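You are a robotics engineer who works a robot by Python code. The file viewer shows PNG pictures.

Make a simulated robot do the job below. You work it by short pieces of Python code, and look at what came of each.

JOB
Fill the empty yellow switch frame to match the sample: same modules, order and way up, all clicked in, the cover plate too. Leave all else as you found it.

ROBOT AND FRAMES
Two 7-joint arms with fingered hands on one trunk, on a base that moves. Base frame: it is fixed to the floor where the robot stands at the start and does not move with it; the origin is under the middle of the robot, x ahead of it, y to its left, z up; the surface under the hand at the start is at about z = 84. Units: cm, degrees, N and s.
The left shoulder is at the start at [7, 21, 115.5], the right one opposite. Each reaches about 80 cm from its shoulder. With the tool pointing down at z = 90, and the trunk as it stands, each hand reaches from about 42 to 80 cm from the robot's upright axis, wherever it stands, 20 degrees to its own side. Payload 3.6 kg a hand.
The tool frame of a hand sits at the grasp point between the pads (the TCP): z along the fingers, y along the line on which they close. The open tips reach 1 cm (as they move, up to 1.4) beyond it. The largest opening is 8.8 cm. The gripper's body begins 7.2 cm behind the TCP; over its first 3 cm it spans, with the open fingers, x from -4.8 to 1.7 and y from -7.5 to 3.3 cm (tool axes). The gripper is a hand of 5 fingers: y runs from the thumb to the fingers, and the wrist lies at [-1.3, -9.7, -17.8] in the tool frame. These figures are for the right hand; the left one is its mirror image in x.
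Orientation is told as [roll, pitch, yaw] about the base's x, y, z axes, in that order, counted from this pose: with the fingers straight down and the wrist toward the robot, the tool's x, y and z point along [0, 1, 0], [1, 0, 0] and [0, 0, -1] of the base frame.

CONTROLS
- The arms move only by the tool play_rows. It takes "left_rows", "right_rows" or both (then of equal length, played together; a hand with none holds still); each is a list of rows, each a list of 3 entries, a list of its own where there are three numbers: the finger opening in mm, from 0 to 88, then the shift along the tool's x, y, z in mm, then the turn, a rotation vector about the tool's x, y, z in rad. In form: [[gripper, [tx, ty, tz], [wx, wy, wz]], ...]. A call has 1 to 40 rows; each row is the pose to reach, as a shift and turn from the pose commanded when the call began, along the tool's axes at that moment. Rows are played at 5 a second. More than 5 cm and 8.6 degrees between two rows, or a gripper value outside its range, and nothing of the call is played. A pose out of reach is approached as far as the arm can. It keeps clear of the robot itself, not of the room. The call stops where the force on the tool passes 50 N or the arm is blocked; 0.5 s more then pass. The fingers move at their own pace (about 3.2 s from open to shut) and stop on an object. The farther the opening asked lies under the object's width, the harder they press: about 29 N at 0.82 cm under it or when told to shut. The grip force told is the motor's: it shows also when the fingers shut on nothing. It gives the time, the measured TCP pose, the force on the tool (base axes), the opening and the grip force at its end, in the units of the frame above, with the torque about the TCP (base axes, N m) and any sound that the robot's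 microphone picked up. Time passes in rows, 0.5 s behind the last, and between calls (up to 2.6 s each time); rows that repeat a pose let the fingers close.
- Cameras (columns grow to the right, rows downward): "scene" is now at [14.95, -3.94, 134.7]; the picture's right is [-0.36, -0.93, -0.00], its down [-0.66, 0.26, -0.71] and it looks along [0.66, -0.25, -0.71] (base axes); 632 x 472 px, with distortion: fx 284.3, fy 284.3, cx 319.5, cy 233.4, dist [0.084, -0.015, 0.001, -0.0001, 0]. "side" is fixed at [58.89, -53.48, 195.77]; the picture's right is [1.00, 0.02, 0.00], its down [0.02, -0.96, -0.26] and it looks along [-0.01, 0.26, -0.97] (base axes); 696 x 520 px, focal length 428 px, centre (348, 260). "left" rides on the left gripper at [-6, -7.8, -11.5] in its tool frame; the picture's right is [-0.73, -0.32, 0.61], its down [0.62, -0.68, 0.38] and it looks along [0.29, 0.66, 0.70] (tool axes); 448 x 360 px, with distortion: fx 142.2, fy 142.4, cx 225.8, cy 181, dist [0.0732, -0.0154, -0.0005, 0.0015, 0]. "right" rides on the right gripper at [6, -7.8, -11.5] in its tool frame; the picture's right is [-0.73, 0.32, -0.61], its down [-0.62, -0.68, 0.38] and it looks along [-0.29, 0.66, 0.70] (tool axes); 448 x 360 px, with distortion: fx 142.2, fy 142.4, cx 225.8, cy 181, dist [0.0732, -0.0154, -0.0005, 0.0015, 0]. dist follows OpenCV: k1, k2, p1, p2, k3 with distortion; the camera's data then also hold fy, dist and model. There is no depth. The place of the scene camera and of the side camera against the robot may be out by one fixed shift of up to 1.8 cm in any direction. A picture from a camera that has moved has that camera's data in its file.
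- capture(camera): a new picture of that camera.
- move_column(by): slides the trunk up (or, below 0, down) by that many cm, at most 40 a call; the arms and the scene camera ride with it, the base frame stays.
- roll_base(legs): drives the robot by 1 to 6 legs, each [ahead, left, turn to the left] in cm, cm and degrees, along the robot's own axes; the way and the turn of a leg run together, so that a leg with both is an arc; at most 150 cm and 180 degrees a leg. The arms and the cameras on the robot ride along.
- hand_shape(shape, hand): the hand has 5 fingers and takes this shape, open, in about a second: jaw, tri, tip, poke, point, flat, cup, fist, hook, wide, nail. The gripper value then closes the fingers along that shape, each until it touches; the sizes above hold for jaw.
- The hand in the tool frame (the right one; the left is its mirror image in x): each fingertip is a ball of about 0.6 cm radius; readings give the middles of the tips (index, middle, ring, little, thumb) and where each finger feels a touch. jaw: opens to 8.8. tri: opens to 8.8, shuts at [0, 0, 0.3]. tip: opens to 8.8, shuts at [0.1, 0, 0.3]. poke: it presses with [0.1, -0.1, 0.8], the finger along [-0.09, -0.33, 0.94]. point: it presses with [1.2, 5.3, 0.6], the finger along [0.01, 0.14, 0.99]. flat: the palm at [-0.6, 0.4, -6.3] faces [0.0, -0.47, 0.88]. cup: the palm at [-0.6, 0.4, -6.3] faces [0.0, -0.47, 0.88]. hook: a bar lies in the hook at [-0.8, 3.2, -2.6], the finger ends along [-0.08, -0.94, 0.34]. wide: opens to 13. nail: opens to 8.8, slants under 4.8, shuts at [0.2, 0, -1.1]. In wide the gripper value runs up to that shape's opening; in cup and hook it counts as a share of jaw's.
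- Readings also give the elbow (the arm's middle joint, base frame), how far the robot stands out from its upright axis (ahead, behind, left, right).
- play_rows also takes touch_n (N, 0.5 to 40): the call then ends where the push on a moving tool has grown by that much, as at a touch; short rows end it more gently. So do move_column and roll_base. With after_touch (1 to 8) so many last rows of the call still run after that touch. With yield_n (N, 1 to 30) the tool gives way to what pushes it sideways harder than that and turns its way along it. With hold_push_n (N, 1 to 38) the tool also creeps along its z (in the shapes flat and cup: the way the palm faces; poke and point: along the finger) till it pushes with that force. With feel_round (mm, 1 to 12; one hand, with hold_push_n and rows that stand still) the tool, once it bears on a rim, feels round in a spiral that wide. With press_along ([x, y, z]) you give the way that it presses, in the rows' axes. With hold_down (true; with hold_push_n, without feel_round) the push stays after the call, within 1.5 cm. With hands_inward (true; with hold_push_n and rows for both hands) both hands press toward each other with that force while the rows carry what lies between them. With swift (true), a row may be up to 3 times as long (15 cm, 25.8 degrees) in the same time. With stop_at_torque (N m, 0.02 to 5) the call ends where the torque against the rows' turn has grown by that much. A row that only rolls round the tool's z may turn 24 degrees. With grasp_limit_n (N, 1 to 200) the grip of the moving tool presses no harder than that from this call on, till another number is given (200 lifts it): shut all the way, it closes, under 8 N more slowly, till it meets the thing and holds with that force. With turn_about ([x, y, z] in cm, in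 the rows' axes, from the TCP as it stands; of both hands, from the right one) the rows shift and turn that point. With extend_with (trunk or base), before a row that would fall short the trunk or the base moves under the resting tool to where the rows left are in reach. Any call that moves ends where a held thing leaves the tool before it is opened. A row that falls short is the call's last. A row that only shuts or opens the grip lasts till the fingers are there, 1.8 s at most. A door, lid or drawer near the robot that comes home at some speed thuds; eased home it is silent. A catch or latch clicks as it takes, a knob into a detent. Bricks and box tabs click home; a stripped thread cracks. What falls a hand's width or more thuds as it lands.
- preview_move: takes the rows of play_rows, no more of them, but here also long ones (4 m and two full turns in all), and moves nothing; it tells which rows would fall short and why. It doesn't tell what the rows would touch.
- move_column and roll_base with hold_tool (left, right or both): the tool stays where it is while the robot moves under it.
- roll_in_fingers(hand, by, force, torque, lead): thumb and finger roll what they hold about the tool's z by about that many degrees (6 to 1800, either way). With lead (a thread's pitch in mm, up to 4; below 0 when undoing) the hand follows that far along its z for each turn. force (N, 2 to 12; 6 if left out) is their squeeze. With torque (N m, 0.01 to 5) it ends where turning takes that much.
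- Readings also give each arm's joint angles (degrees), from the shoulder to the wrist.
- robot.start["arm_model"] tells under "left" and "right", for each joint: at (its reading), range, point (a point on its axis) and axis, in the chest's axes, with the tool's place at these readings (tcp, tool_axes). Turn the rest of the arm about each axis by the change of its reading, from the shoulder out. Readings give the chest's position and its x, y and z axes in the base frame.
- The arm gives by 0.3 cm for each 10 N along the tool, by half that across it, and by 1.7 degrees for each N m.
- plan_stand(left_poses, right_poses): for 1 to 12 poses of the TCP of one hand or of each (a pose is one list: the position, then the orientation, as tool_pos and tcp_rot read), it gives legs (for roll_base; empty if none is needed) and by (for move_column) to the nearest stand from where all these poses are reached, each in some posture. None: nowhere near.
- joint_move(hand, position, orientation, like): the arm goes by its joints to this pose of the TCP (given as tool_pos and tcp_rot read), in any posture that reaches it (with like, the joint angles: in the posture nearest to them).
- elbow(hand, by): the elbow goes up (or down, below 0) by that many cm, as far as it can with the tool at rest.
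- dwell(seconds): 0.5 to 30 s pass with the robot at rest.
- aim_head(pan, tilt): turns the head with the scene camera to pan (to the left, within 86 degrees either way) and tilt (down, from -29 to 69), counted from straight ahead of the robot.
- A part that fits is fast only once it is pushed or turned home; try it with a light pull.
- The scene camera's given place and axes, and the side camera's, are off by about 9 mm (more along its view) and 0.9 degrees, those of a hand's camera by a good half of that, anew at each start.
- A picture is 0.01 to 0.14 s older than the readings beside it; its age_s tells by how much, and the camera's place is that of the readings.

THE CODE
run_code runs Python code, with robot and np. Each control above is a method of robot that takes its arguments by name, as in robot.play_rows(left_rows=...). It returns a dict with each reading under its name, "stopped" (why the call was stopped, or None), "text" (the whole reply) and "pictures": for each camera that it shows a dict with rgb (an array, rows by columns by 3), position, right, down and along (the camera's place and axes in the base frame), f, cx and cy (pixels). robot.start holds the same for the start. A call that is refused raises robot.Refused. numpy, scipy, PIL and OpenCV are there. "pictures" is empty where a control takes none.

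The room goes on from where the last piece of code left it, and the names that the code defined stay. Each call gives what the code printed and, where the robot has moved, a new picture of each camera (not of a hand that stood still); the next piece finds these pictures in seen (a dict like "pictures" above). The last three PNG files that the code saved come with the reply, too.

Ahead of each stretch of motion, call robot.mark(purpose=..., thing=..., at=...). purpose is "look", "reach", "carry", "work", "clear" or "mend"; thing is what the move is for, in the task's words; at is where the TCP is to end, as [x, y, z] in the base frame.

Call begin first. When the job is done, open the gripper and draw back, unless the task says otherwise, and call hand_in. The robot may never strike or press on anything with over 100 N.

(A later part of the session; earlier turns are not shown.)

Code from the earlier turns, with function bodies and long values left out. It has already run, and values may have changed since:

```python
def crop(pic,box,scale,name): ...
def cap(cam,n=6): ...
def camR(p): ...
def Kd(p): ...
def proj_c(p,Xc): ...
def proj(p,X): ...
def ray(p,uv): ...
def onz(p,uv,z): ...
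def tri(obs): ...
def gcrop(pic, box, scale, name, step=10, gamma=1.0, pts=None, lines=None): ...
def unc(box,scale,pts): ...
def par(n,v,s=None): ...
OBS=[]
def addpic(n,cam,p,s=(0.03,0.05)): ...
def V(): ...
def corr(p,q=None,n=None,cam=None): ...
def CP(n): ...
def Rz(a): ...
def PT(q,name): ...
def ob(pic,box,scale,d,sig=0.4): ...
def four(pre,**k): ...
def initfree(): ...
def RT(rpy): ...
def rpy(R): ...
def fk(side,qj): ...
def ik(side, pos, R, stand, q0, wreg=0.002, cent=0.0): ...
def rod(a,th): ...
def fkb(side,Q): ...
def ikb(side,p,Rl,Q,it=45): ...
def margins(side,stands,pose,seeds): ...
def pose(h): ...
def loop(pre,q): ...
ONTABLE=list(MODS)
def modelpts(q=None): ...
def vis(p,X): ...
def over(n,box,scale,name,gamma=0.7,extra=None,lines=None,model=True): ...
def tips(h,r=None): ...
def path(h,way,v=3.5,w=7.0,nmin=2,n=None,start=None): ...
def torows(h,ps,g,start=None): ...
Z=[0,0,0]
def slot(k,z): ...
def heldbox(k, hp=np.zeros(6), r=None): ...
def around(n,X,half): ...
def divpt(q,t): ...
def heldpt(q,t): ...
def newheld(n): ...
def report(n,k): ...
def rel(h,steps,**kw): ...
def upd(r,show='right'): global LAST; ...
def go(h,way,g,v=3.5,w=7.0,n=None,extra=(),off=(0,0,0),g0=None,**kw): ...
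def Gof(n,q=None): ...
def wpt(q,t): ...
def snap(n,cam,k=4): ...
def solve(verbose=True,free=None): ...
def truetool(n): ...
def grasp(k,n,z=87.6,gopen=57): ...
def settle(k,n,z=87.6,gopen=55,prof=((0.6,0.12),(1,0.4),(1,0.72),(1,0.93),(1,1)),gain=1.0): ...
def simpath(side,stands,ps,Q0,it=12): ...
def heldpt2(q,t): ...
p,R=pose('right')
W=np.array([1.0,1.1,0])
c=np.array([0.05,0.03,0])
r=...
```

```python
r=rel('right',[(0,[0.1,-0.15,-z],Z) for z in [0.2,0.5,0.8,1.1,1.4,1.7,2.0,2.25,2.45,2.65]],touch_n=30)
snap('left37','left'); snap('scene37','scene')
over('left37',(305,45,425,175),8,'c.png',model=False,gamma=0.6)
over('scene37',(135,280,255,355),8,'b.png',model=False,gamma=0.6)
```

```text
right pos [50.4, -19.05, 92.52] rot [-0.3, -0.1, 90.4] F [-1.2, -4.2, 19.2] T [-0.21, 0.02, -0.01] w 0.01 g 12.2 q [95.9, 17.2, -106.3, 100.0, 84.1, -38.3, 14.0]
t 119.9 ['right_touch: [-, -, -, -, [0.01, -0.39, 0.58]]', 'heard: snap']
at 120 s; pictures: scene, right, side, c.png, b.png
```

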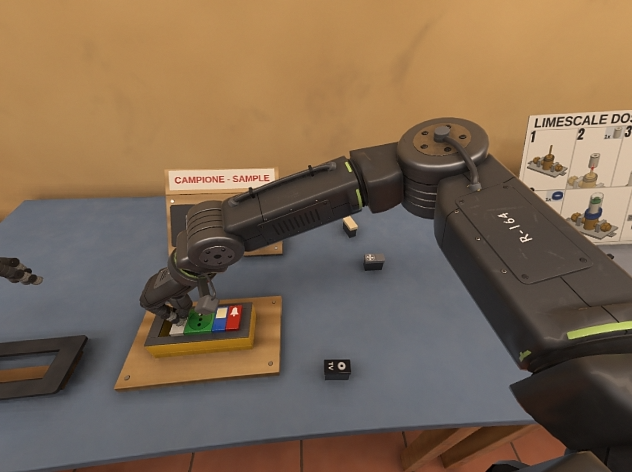

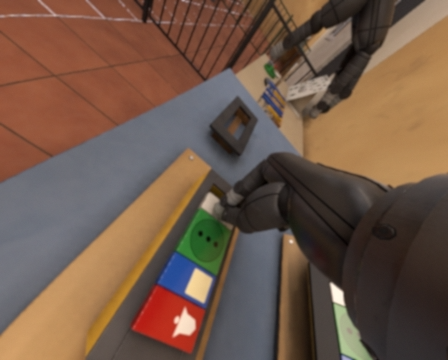

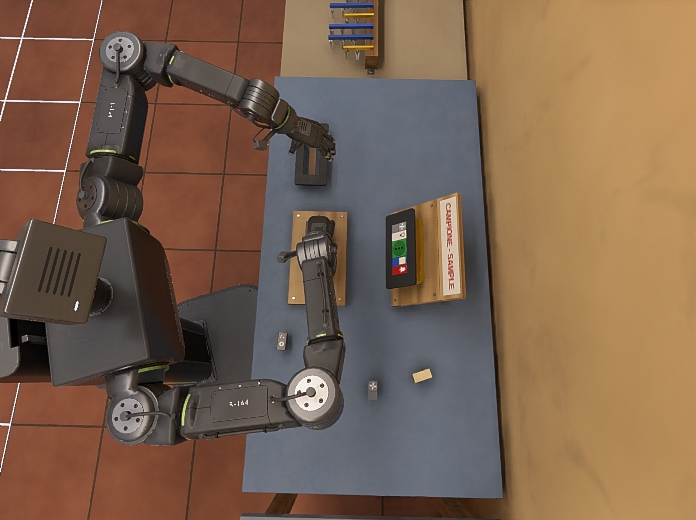

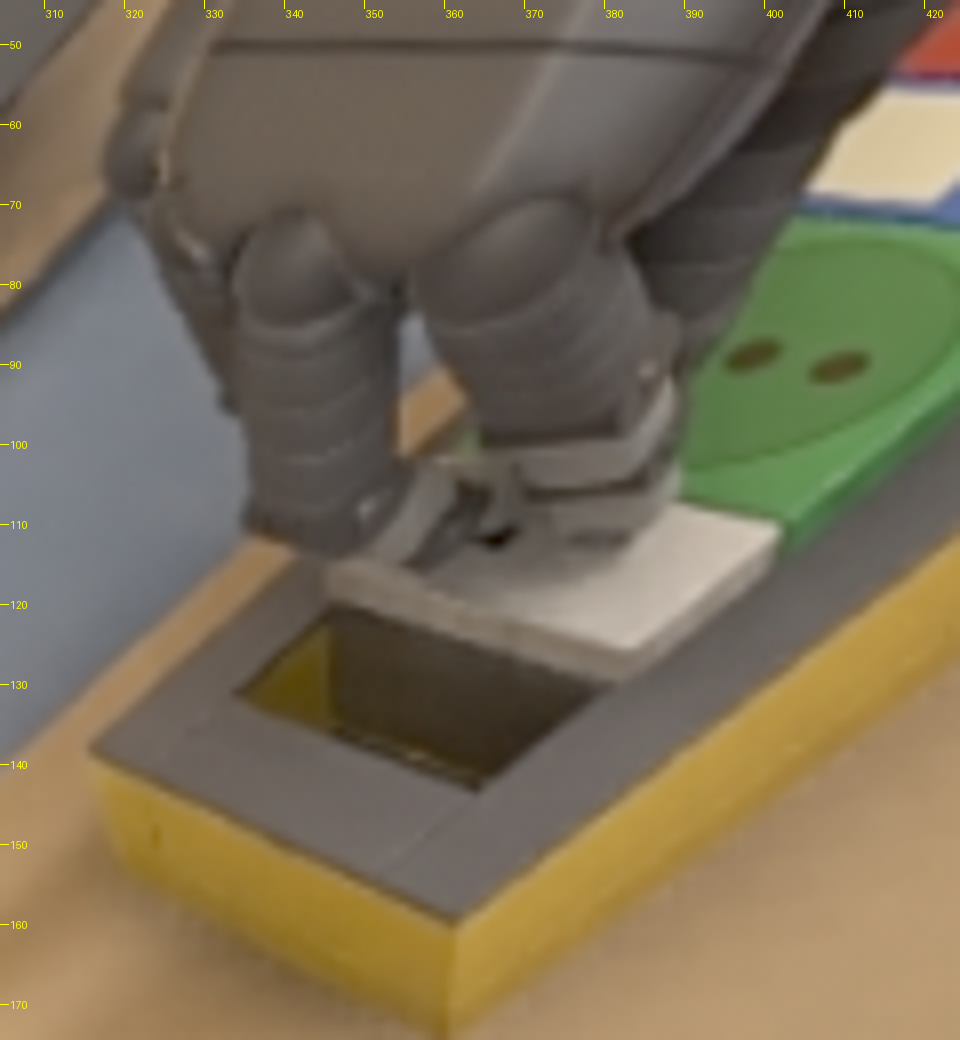

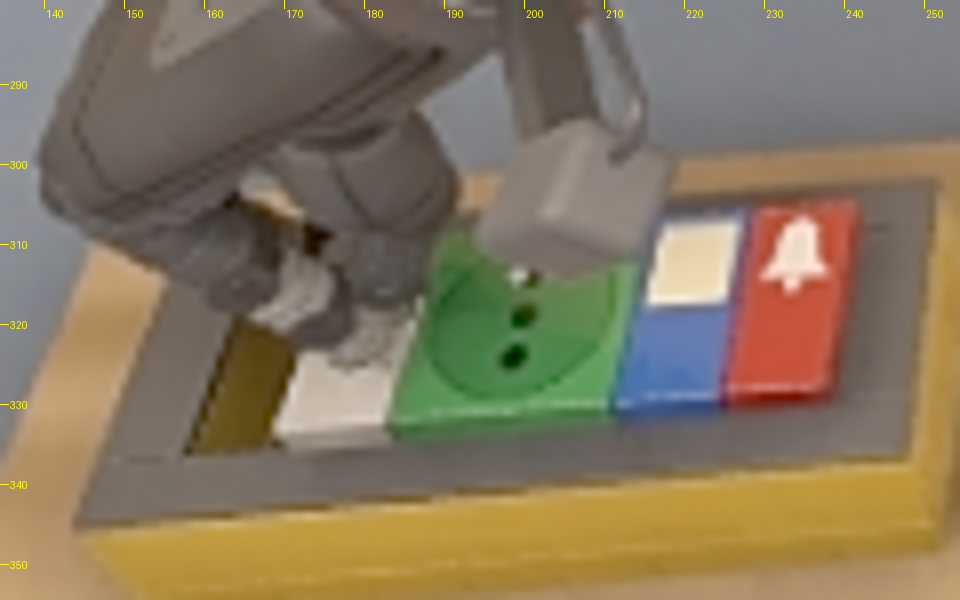

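```python
q=V(); m=q['m_grey']; p0,R0=pose('right'); st=(p0+[0,0.2,-0.85],R0)
for dy in (0,90):
    W1=[(p0+[0.1,-0.6,2.3],[0,0,90]),([58,-40,96],[0,0,90+dy*0.5]),([m[0]-0.6,m[1]+1.5,93.2],[0,0,m[2]+dy]),([m[0],m[1],87.6],[0,0,m[2]+dy])]
    W2=[([m[0]-0.3,m[1]+0.6,92.4],[0,0,m[2]+dy]),([58,-42,96.8],[0,0,m[2]+dy-35]),(slot('grey',96.8)+[0.4,-3.5,0],[0,0,dy+3]),(slot('grey',95.8),[0,0,dy]),(slot('grey',91.6),[0,0,dy])]
    ps=path('right',W1+W2,start=st,n=40); print(dy,robot.preview_move(right_rows=torows('right',ps,57,start=st))['text'].split('\n')[0])
```

```text
0 every row is in reach
90 right hand would fall short: row 15, 16, 17, 18, 19, 20, 21, 22, 23, 24 (row 15: joint 3, 6 at its end (1 is at the shoulder); short by 1.3 cm and 4.0 degrees; another posture of the arm reaches the last pose; with extend_with the robot looks for a place from which the rows are in reach)
at 120 s; pictures: scene, side
```

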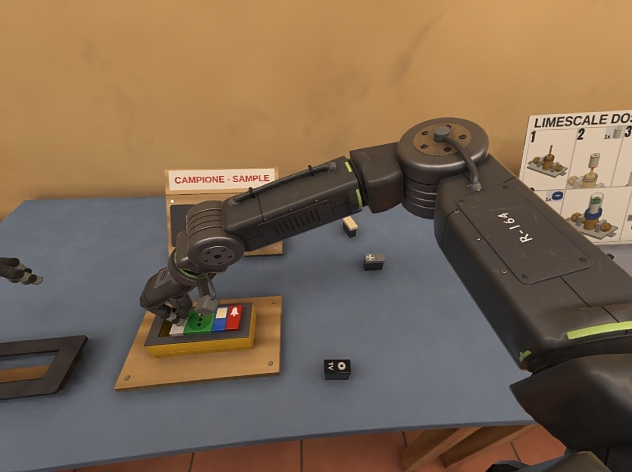

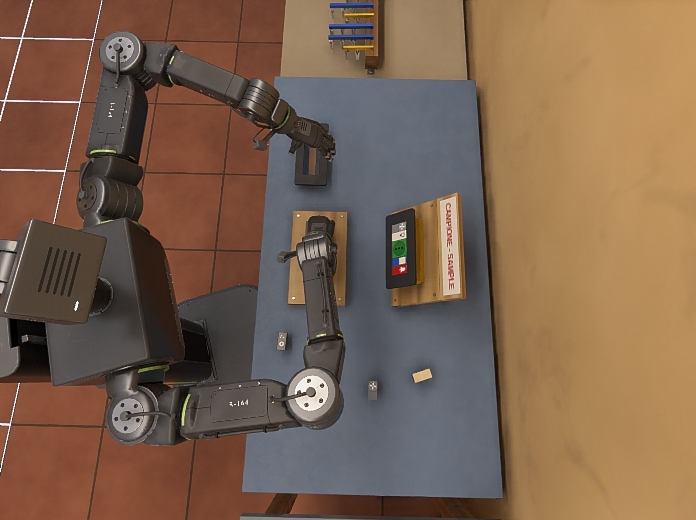

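```python
W1=[(p0+[0.1,-0.6,2.3],[0,0,90]),([58,-40,96],[0,0,90]),([m[0]-0.5,m[1]+1.2,93.2],[0,0,m[2]]),([m[0],m[1],89.8],[0,0,m[2]]),([m[0],m[1],87.65],[0,0,m[2]])]
ps=path('right',W1,start=st); ps=ps+[ps[-1]]; G=np.full(len(ps),59.); G[0]=0
rr=torows('right',ps,G,start=st); c=q['cover']
lr=torows('left',path('left',[([c[0],c[1],100],[0,0,-7])],n=len(ps)),88)
t=robot.preview_move(right_rows=rr,left_rows=lr)['text'].split('\n')[0]; print(t)
if 'short' not in t:
    robot.mark(purpose='reach',thing='grey fan module',at=[float(m[0]),float(m[1]),87.65])
    r=upd(robot.play_rows(right_rows=rr,left_rows=lr),['left','right'])
    snap('right38','right'); snap('left38','left')
    over('right38',(175,170,265,260),11,'a.png',model=False,extra=np.vstack(heldbox('grey')))
```

```text
left hand would fall short: row 12, 13, 14, 15, 16, 17, 18 (row 12: joint 7 at its end (1 is at the shoulder); short by 0.6 cm and 0.0 degrees; another posture of the arm reaches the last pose; with extend_with the robot looks for a place from which the rows are in reach)
at 120 s; pictures: scene, side
```

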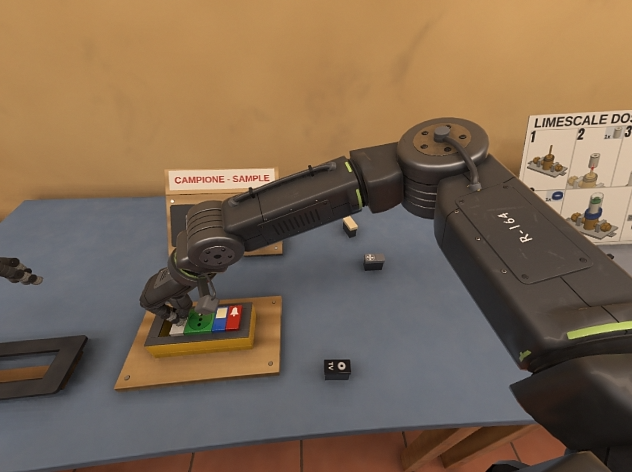

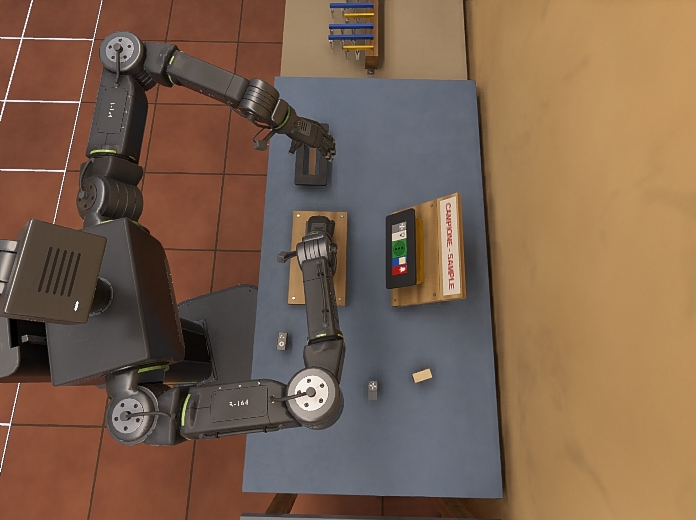

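```python
for way in [[([c[0],c[1],101],[0,0,0])],[([48.5,5,101.5],[0,0,0])],[([48.5,5,101.5],[0,0,0]),([c[0],c[1],94],[0,0,0]),([c[0],c[1],86],[0,0,0]),([c[0],c[1],93],[0,0,0]),([50.5,-22,93],[0,0,0]),([50.5,-22,89.5],[0,0,0])]]:
    print(robot.preview_move(left_rows=torows('left',path('left',way,n=10*len(way) if len(way)<4 else 40),88))['text'].split('\n')[0])
```

```text
every row is in reach
every row is in reach
every row is in reach
at 120 s; pictures: scene, side
```

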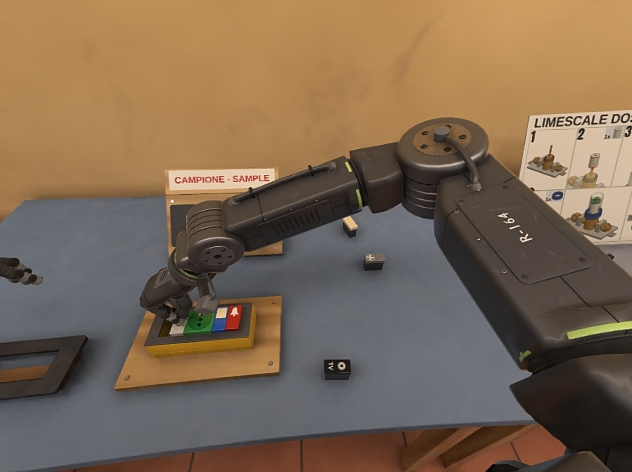

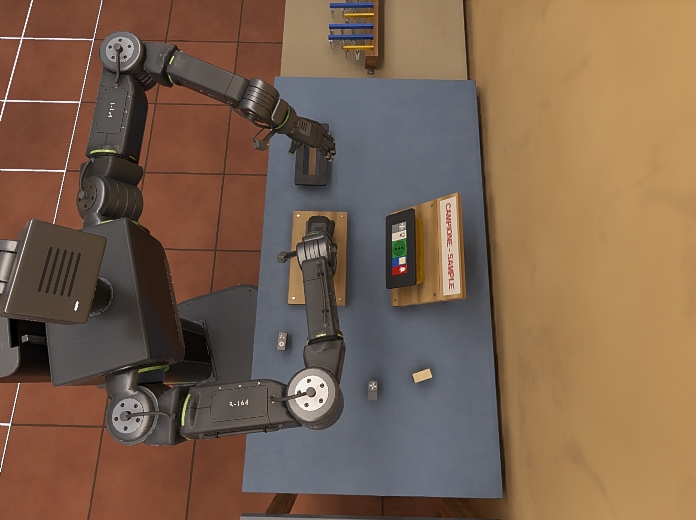

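```python
lr=torows('left',path('left',[([48.2,4.5,101.5],[0,0,-3])],n=len(ps)),88)
t=robot.preview_move(right_rows=rr,left_rows=lr)['text'].split('\n')[0]; print(t)
if 'short' not in t:
    robot.mark(purpose='reach',thing='grey fan module',at=[float(m[0]),float(m[1]),87.65])
    r=upd(robot.play_rows(right_rows=rr,left_rows=lr),['left','right'])
    snap('right38','right'); snap('left38','left')
    over('right38',(175,170,265,260),11,'a.png',model=False,extra=np.vstack(heldbox('grey')))
```

```text
every row is in reach
left pos [48.38, 4.5, 101.46] rot [-0.1, 0.3, -3.3] F [0.5, -0.2, -0.8] T [0.01, 0.01, 0.02] w 8.77 g 0.1 q [115.6, 77.0, -111.9, 110.3, -92.0, 55.0, -166.0]
right pos [65.04, -56.25, 87.58] rot [0.3, 0.0, 89.8] F [-0.4, -0.2, -0.8] T [0.0, 0.01, 0.02] w 6.05 g 0.1 q [85.5, 69.9, -102.4, 94.0, 121.6, -52.1, -64.0]
t 124.6 []
at 125 s; pictures: scene, right, left, side, a.png
```

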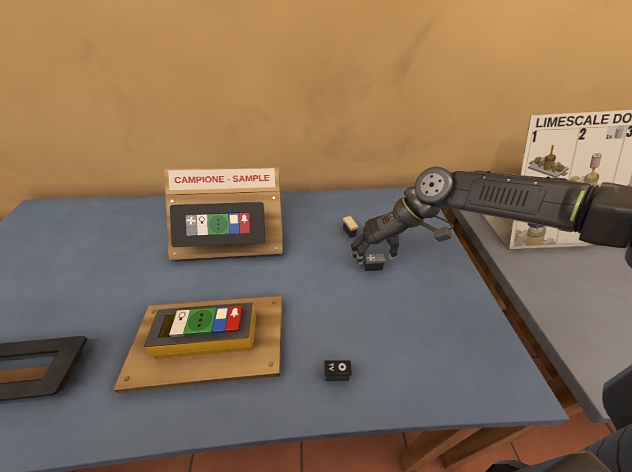

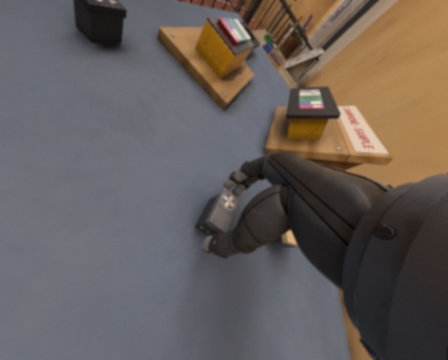

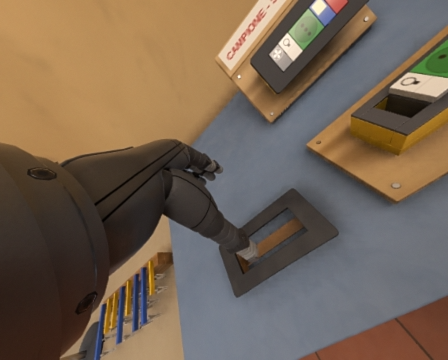

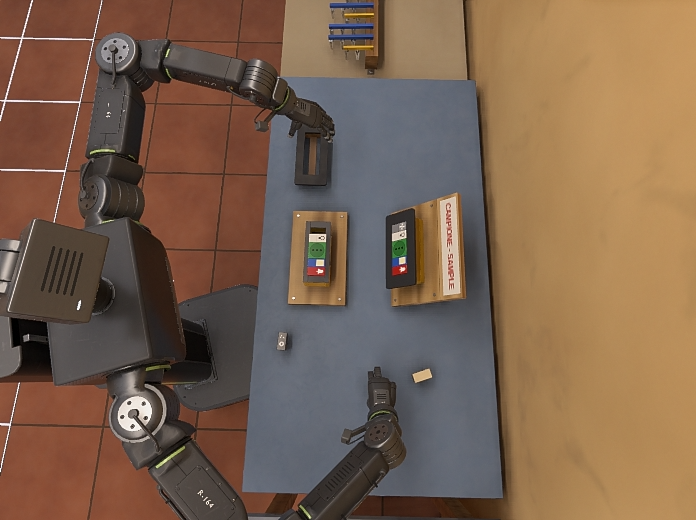

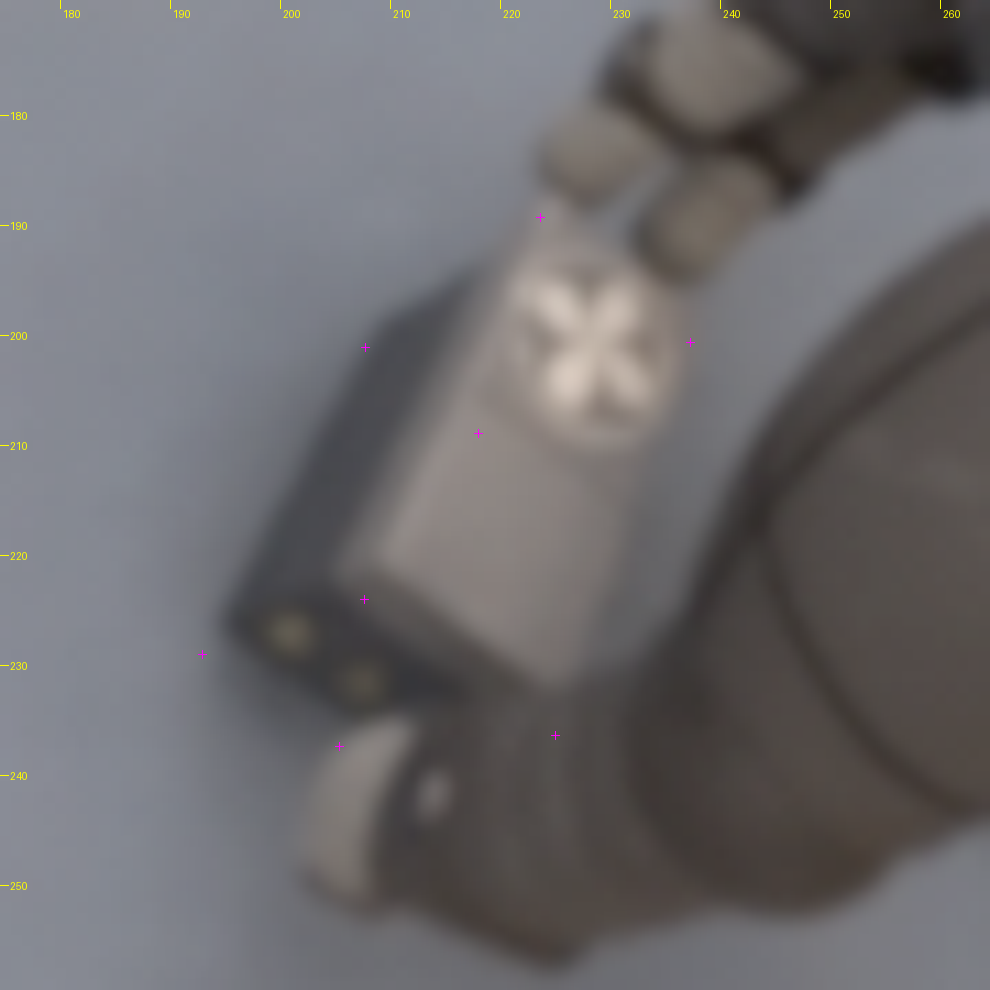

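```python
r=rel('right',[(56,[0,0.2,0.03],Z),(0,[0,0.2,0.03],Z)],grasp_limit_n=14); F=np.array(r['right_fingertips']); print(F)
if abs(F[0,1]-F[1,1])<0.3 and F[0,1]>2.2 and r['right_grasp_force']>10:
    fy=V()['frame'][2]; p0,R=pose('right'); tg=slot('grey',94.75)+[-0.1,0,0]; y0=rpy(R)[2]
    robot.mark(purpose='carry',thing='grey fan module',at=slot('grey',92.4).tolist())
    r=go('right',[(p0+[-0.3,0.6,4.8],[0,0,y0-1]),([58,-42,96.8],[0,0,y0-35]),(tg+[0.4,-3.5,2.0],[0,0,fy+3]),(tg+[0,-0.1,1.0],[0,0,fy]),(tg,[0,0,fy])],0)
    if r:
        ONTABLE.remove('grey')
        snap('right39','right'); snap('scene39','scene'); snap('left39','left')
        E=np.vstack(heldbox('grey'))
        over('right39',(130,150,280,320),7,'a.png',extra=E,gamma=0.6)
        over('left39',(340,45,448,165),9,'c.png',extra=E,gamma=0.6)
        over('scene39',(125,285,260,360),9,'b.png',extra=E,gamma=0.6)
```

```text
right pos [64.96, -56.06, 87.69] rot [0.3, 0.0, 89.8] F [-1.0, 0.0, 0.2] T [0.02, -0.03, -0.01] w 3.71 g 13.6 q [85.6, 70.0, -102.4, 94.4, 121.4, -52.0, -63.5]
t 126.8 ['right_touch: [[0.67, 1.98, 0.33], [-0.82, 2.08, 0.26], -, -, [-0.03, -2.45, 0.33]]']
[[ 0.68  2.34  0.27]
 [-0.78  2.43  0.34]
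 [-2.09 -0.56 -5.08]
 [-3.04 -0.56 -5.56]
 [-0.05 -2.82  0.28]]
right pos [50.4, -16.5, 94.49] rot [-0.2, -0.2, -0.4] F [0.5, -0.5, 0.6] T [0.0, 0.02, 0.0] w 3.65 g 14.0 q [110.0, -10.0, -113.8, 92.0, 76.0, -80.7, 121.8]
t 131.6 ['right_touch: [[0.64, 1.95, 0.34], [-0.82, 2.01, 0.3], -, -, [-0.01, -2.43, 0.34]]']
at 132 s; pictures: scene, right, side, a.png, c.png, b.png
```

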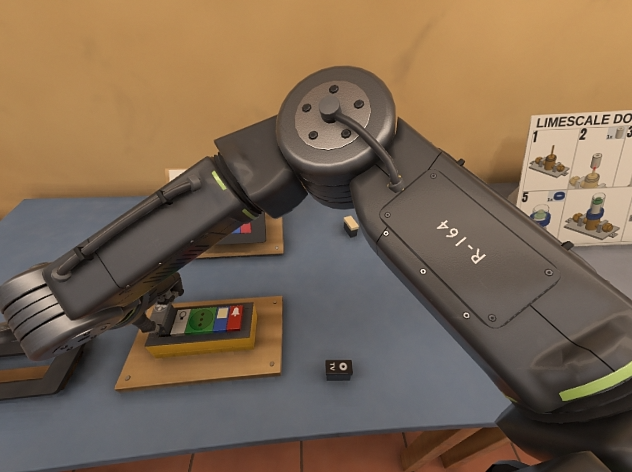

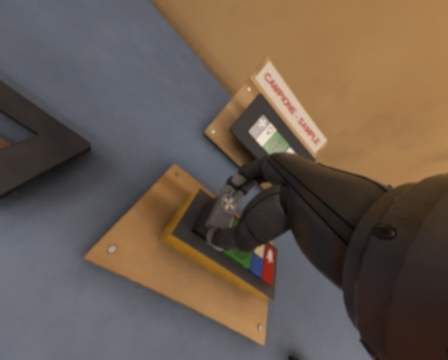

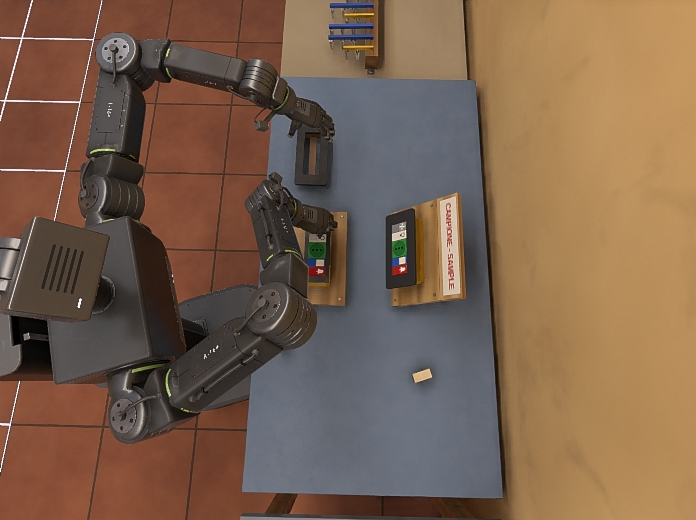

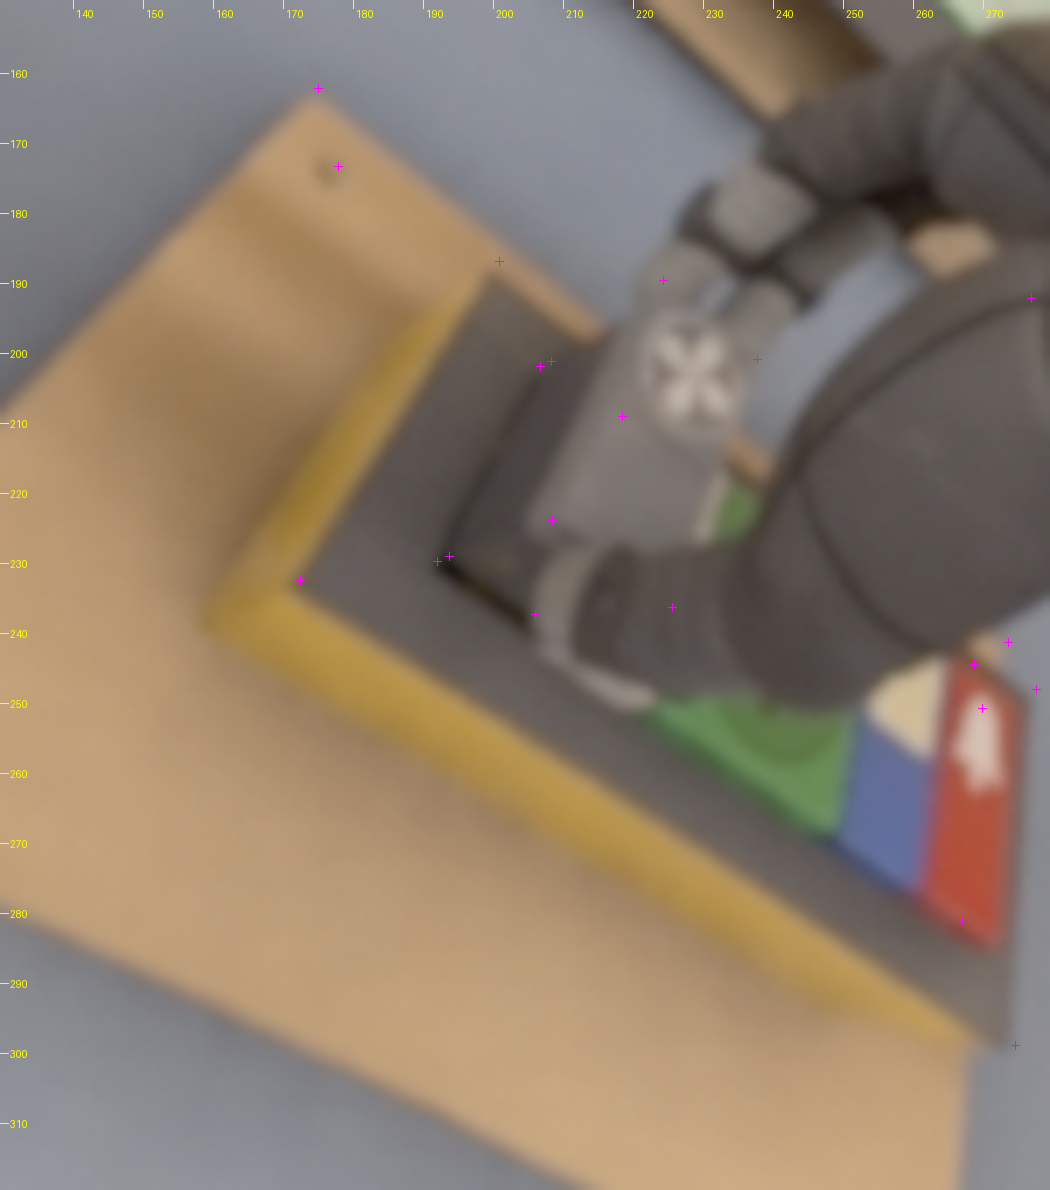

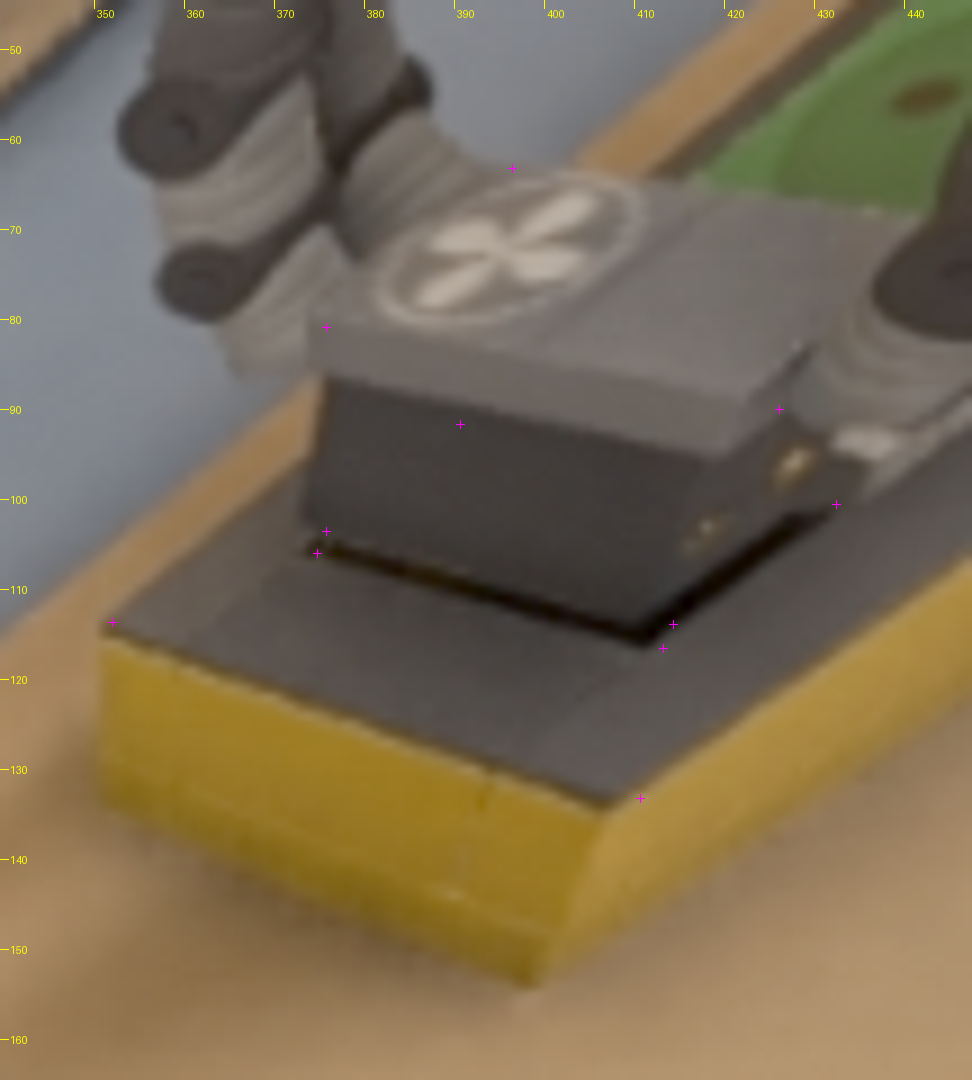

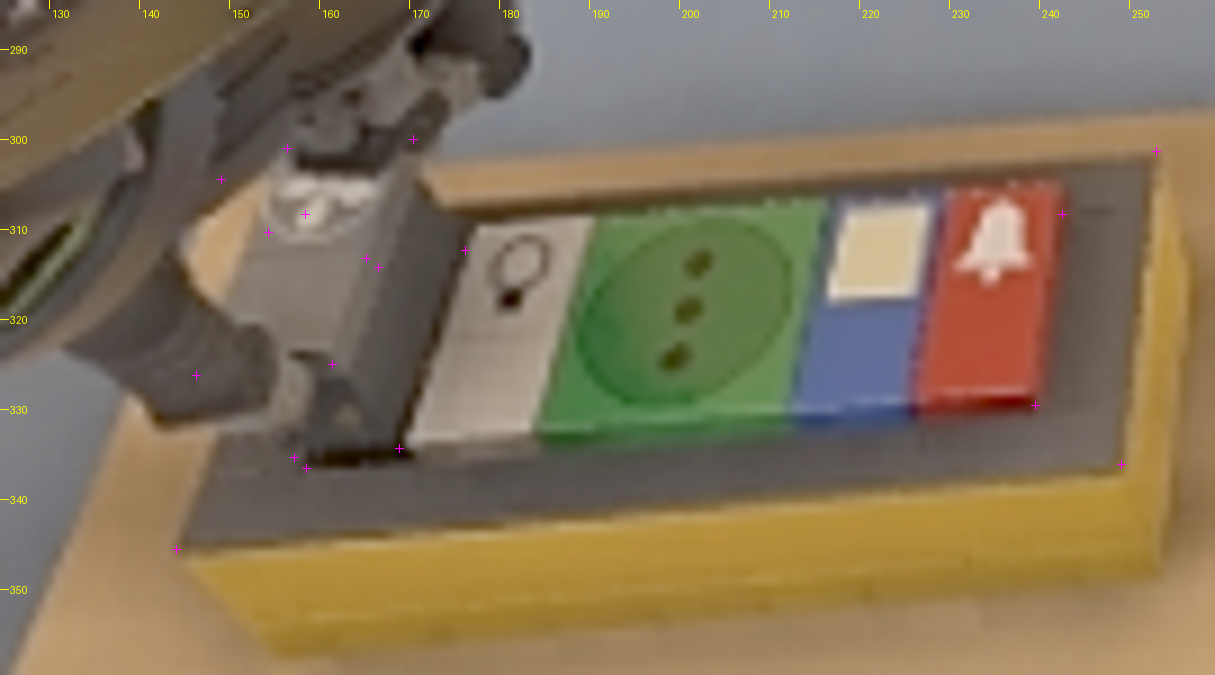

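```python
newheld('grey')
ob('right39',(130,150),7,{'board:FL':(312,92),'screw:FL':(328,170),**four('fout',FL=(495,267),NL=(288,587),NR=(1007,1053)),'fin:NL':(432,567),'h:grey:bot:NL':(447,556),'h:grey:mid:NL':(524,530),'h:redin:top:NR':(1000,948)},0.6)
ob('left39',(340,45),9,{**four('fout',FL=(97,626),NL=(612,806)),**four('fin',FL=(299,554),NL=(648,651)),'h:grey:top:FL':(304,316),'h:grey:mid:FL':(303,371),'h:grey:top:NL':(748,402),'h:grey:mid:NL':(732,462),'h:grey:bot:FL':(299,531),'h:grey:bot:NL':(643,624),'h:greenin:top:C':(926,98)},0.4)
OBS.pop()  # that hole is not the middle one
ob('scene39',(125,285),9,{**four('fout',FR=(1157,153),NR=(1121,467),NL=(175,550)),'fin:NL':(305,468),'h:grey:bot:NR':(396,447),'h:grey:bot:NL':(292,452),'h:greenin:top:C':(687,309),'h:redin:top:FR':(1066,179)},0.5)
solve(False); report('grey','grey')
q=V(); h=q['h_grey']; c=(slot('grey',0)-h[:3])*[0.8,0.8,0]; W=-(h[3:]-[0,0,q['frame'][2]])*[0.3,0.3,0.6]; print(c,W)
if np.abs(c).max()<0.2 and np.abs(W).max()<1.5:
    r=rel('right',[(0,c+[0,0,-z],W) for z in [0.08,0.25,0.45,0.7,1.0,1.35,1.7,2.0,2.2,2.35]],touch_n=7)
    snap('left40','left'); over('left40',(340,45,448,165),8,'c.png',model=False,gamma=0.6)
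```

```text
bottom - slot [0.03 0.07 0.54] top - slot [0.01 0.02 4.17] rot [ 0.72 -0.29 -0.45] top-tcp [ 0.07 -0.04  0.11]
[-0.02597869 -0.05272724 -0.        ] [-0.21697491  0.08812677  0.2686882 ]
right pos [50.48, -16.51, 92.33] rot [-0.2, -0.3, -0.4] F [0.2, -1.5, 4.8] T [0.01, 0.02, 0.07] w 3.6 g 13.8 q [106.2, -10.5, -114.6, 91.2, 72.6, -81.1, 122.9]
t 134.0 ['right_touch: [[0.62, 2.04, 0.4], [-0.86, 2.01, 0.32], -, -, [0.04, -2.3, 0.3]]']
at 134 s; pictures: scene, right, side, c.png
```

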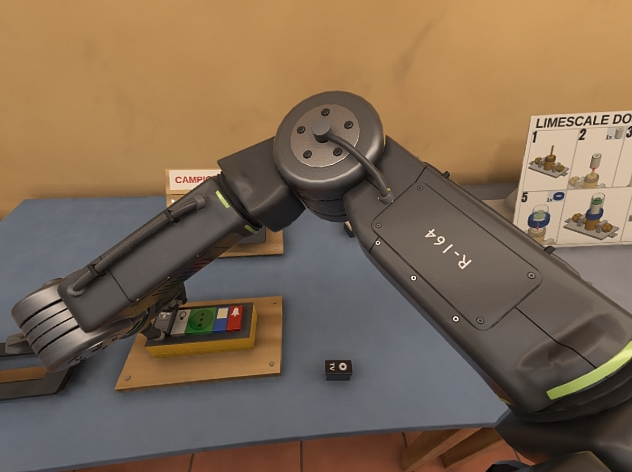

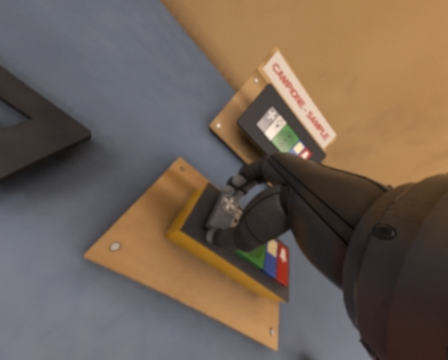

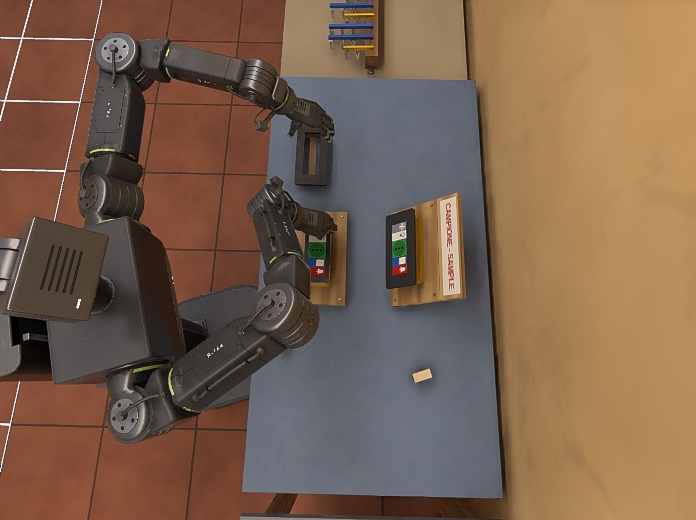

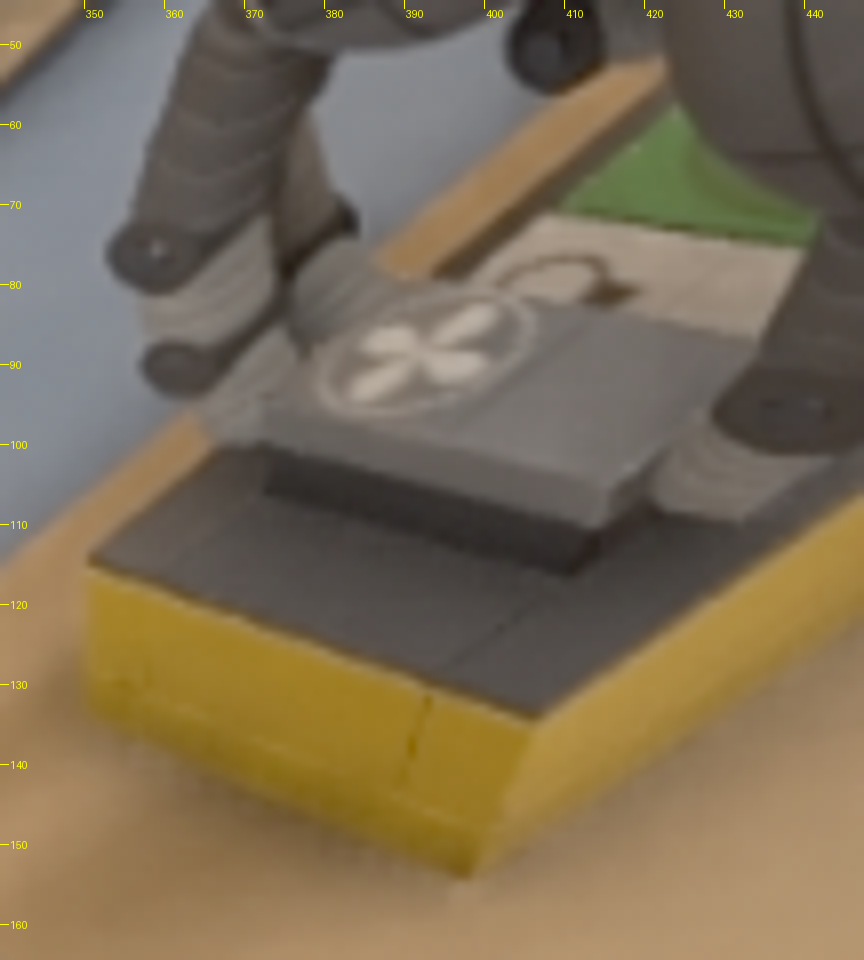

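```python
robot.mark(purpose='work',thing='grey fan module',at=slot('grey',92.5).tolist())
c=np.array([0.05,0.08,0])
r=rel('right',[(52,[0,0,0.15],Z),(53,[0,0,0.15],Z),(53,c*0.5+[0,0,1.1],Z),(53,c+[0,0,1.9],Z),(48,c+[0,0,1.95],Z),(6,c+[0,0,1.95],Z)])
r=rel('right',[(6,[0,0,-z],Z) for z in [0.3,0.6,0.9,1.2,1.5,1.75,2.0,2.2,2.35,2.45]],touch_n=30)
snap('left41','left'); over('left41',(340,45,448,165),8,'c.png',model=False,gamma=0.6)
over('right38',(255,75,400,175),8,'a.png',model=False,gamma=0.6)
over('right34',(190,95,260,165),14,'b.png',gamma=0.5)
```

```text
right pos [50.53, -16.45, 94.13] rot [-0.2, -0.2, -0.4] F [0.3, 0.0, -0.4] T [0.03, 0.01, -0.01] w 0.52 g 0.0 q [108.7, -10.0, -113.6, 91.7, 74.9, -81.2, 121.9]
t 138.2 []
right pos [50.5, -16.33, 92.62] rot [0.1, 0.0, -0.4] F [-2.2, -1.3, 21.1] T [0.0, 0.28, 0.0] w 0.4 g 0.1 q [106.4, -10.7, -114.8, 90.5, 73.2, -80.2, 122.6]
t 140.8 ['right_touch: [-, [-0.92, 0.75, 1.03], -, -, [0.2, -1.08, 0.97]]', 'heard: snap']
at 141 s; pictures: scene, right, side, c.png, a.png, b.png
```

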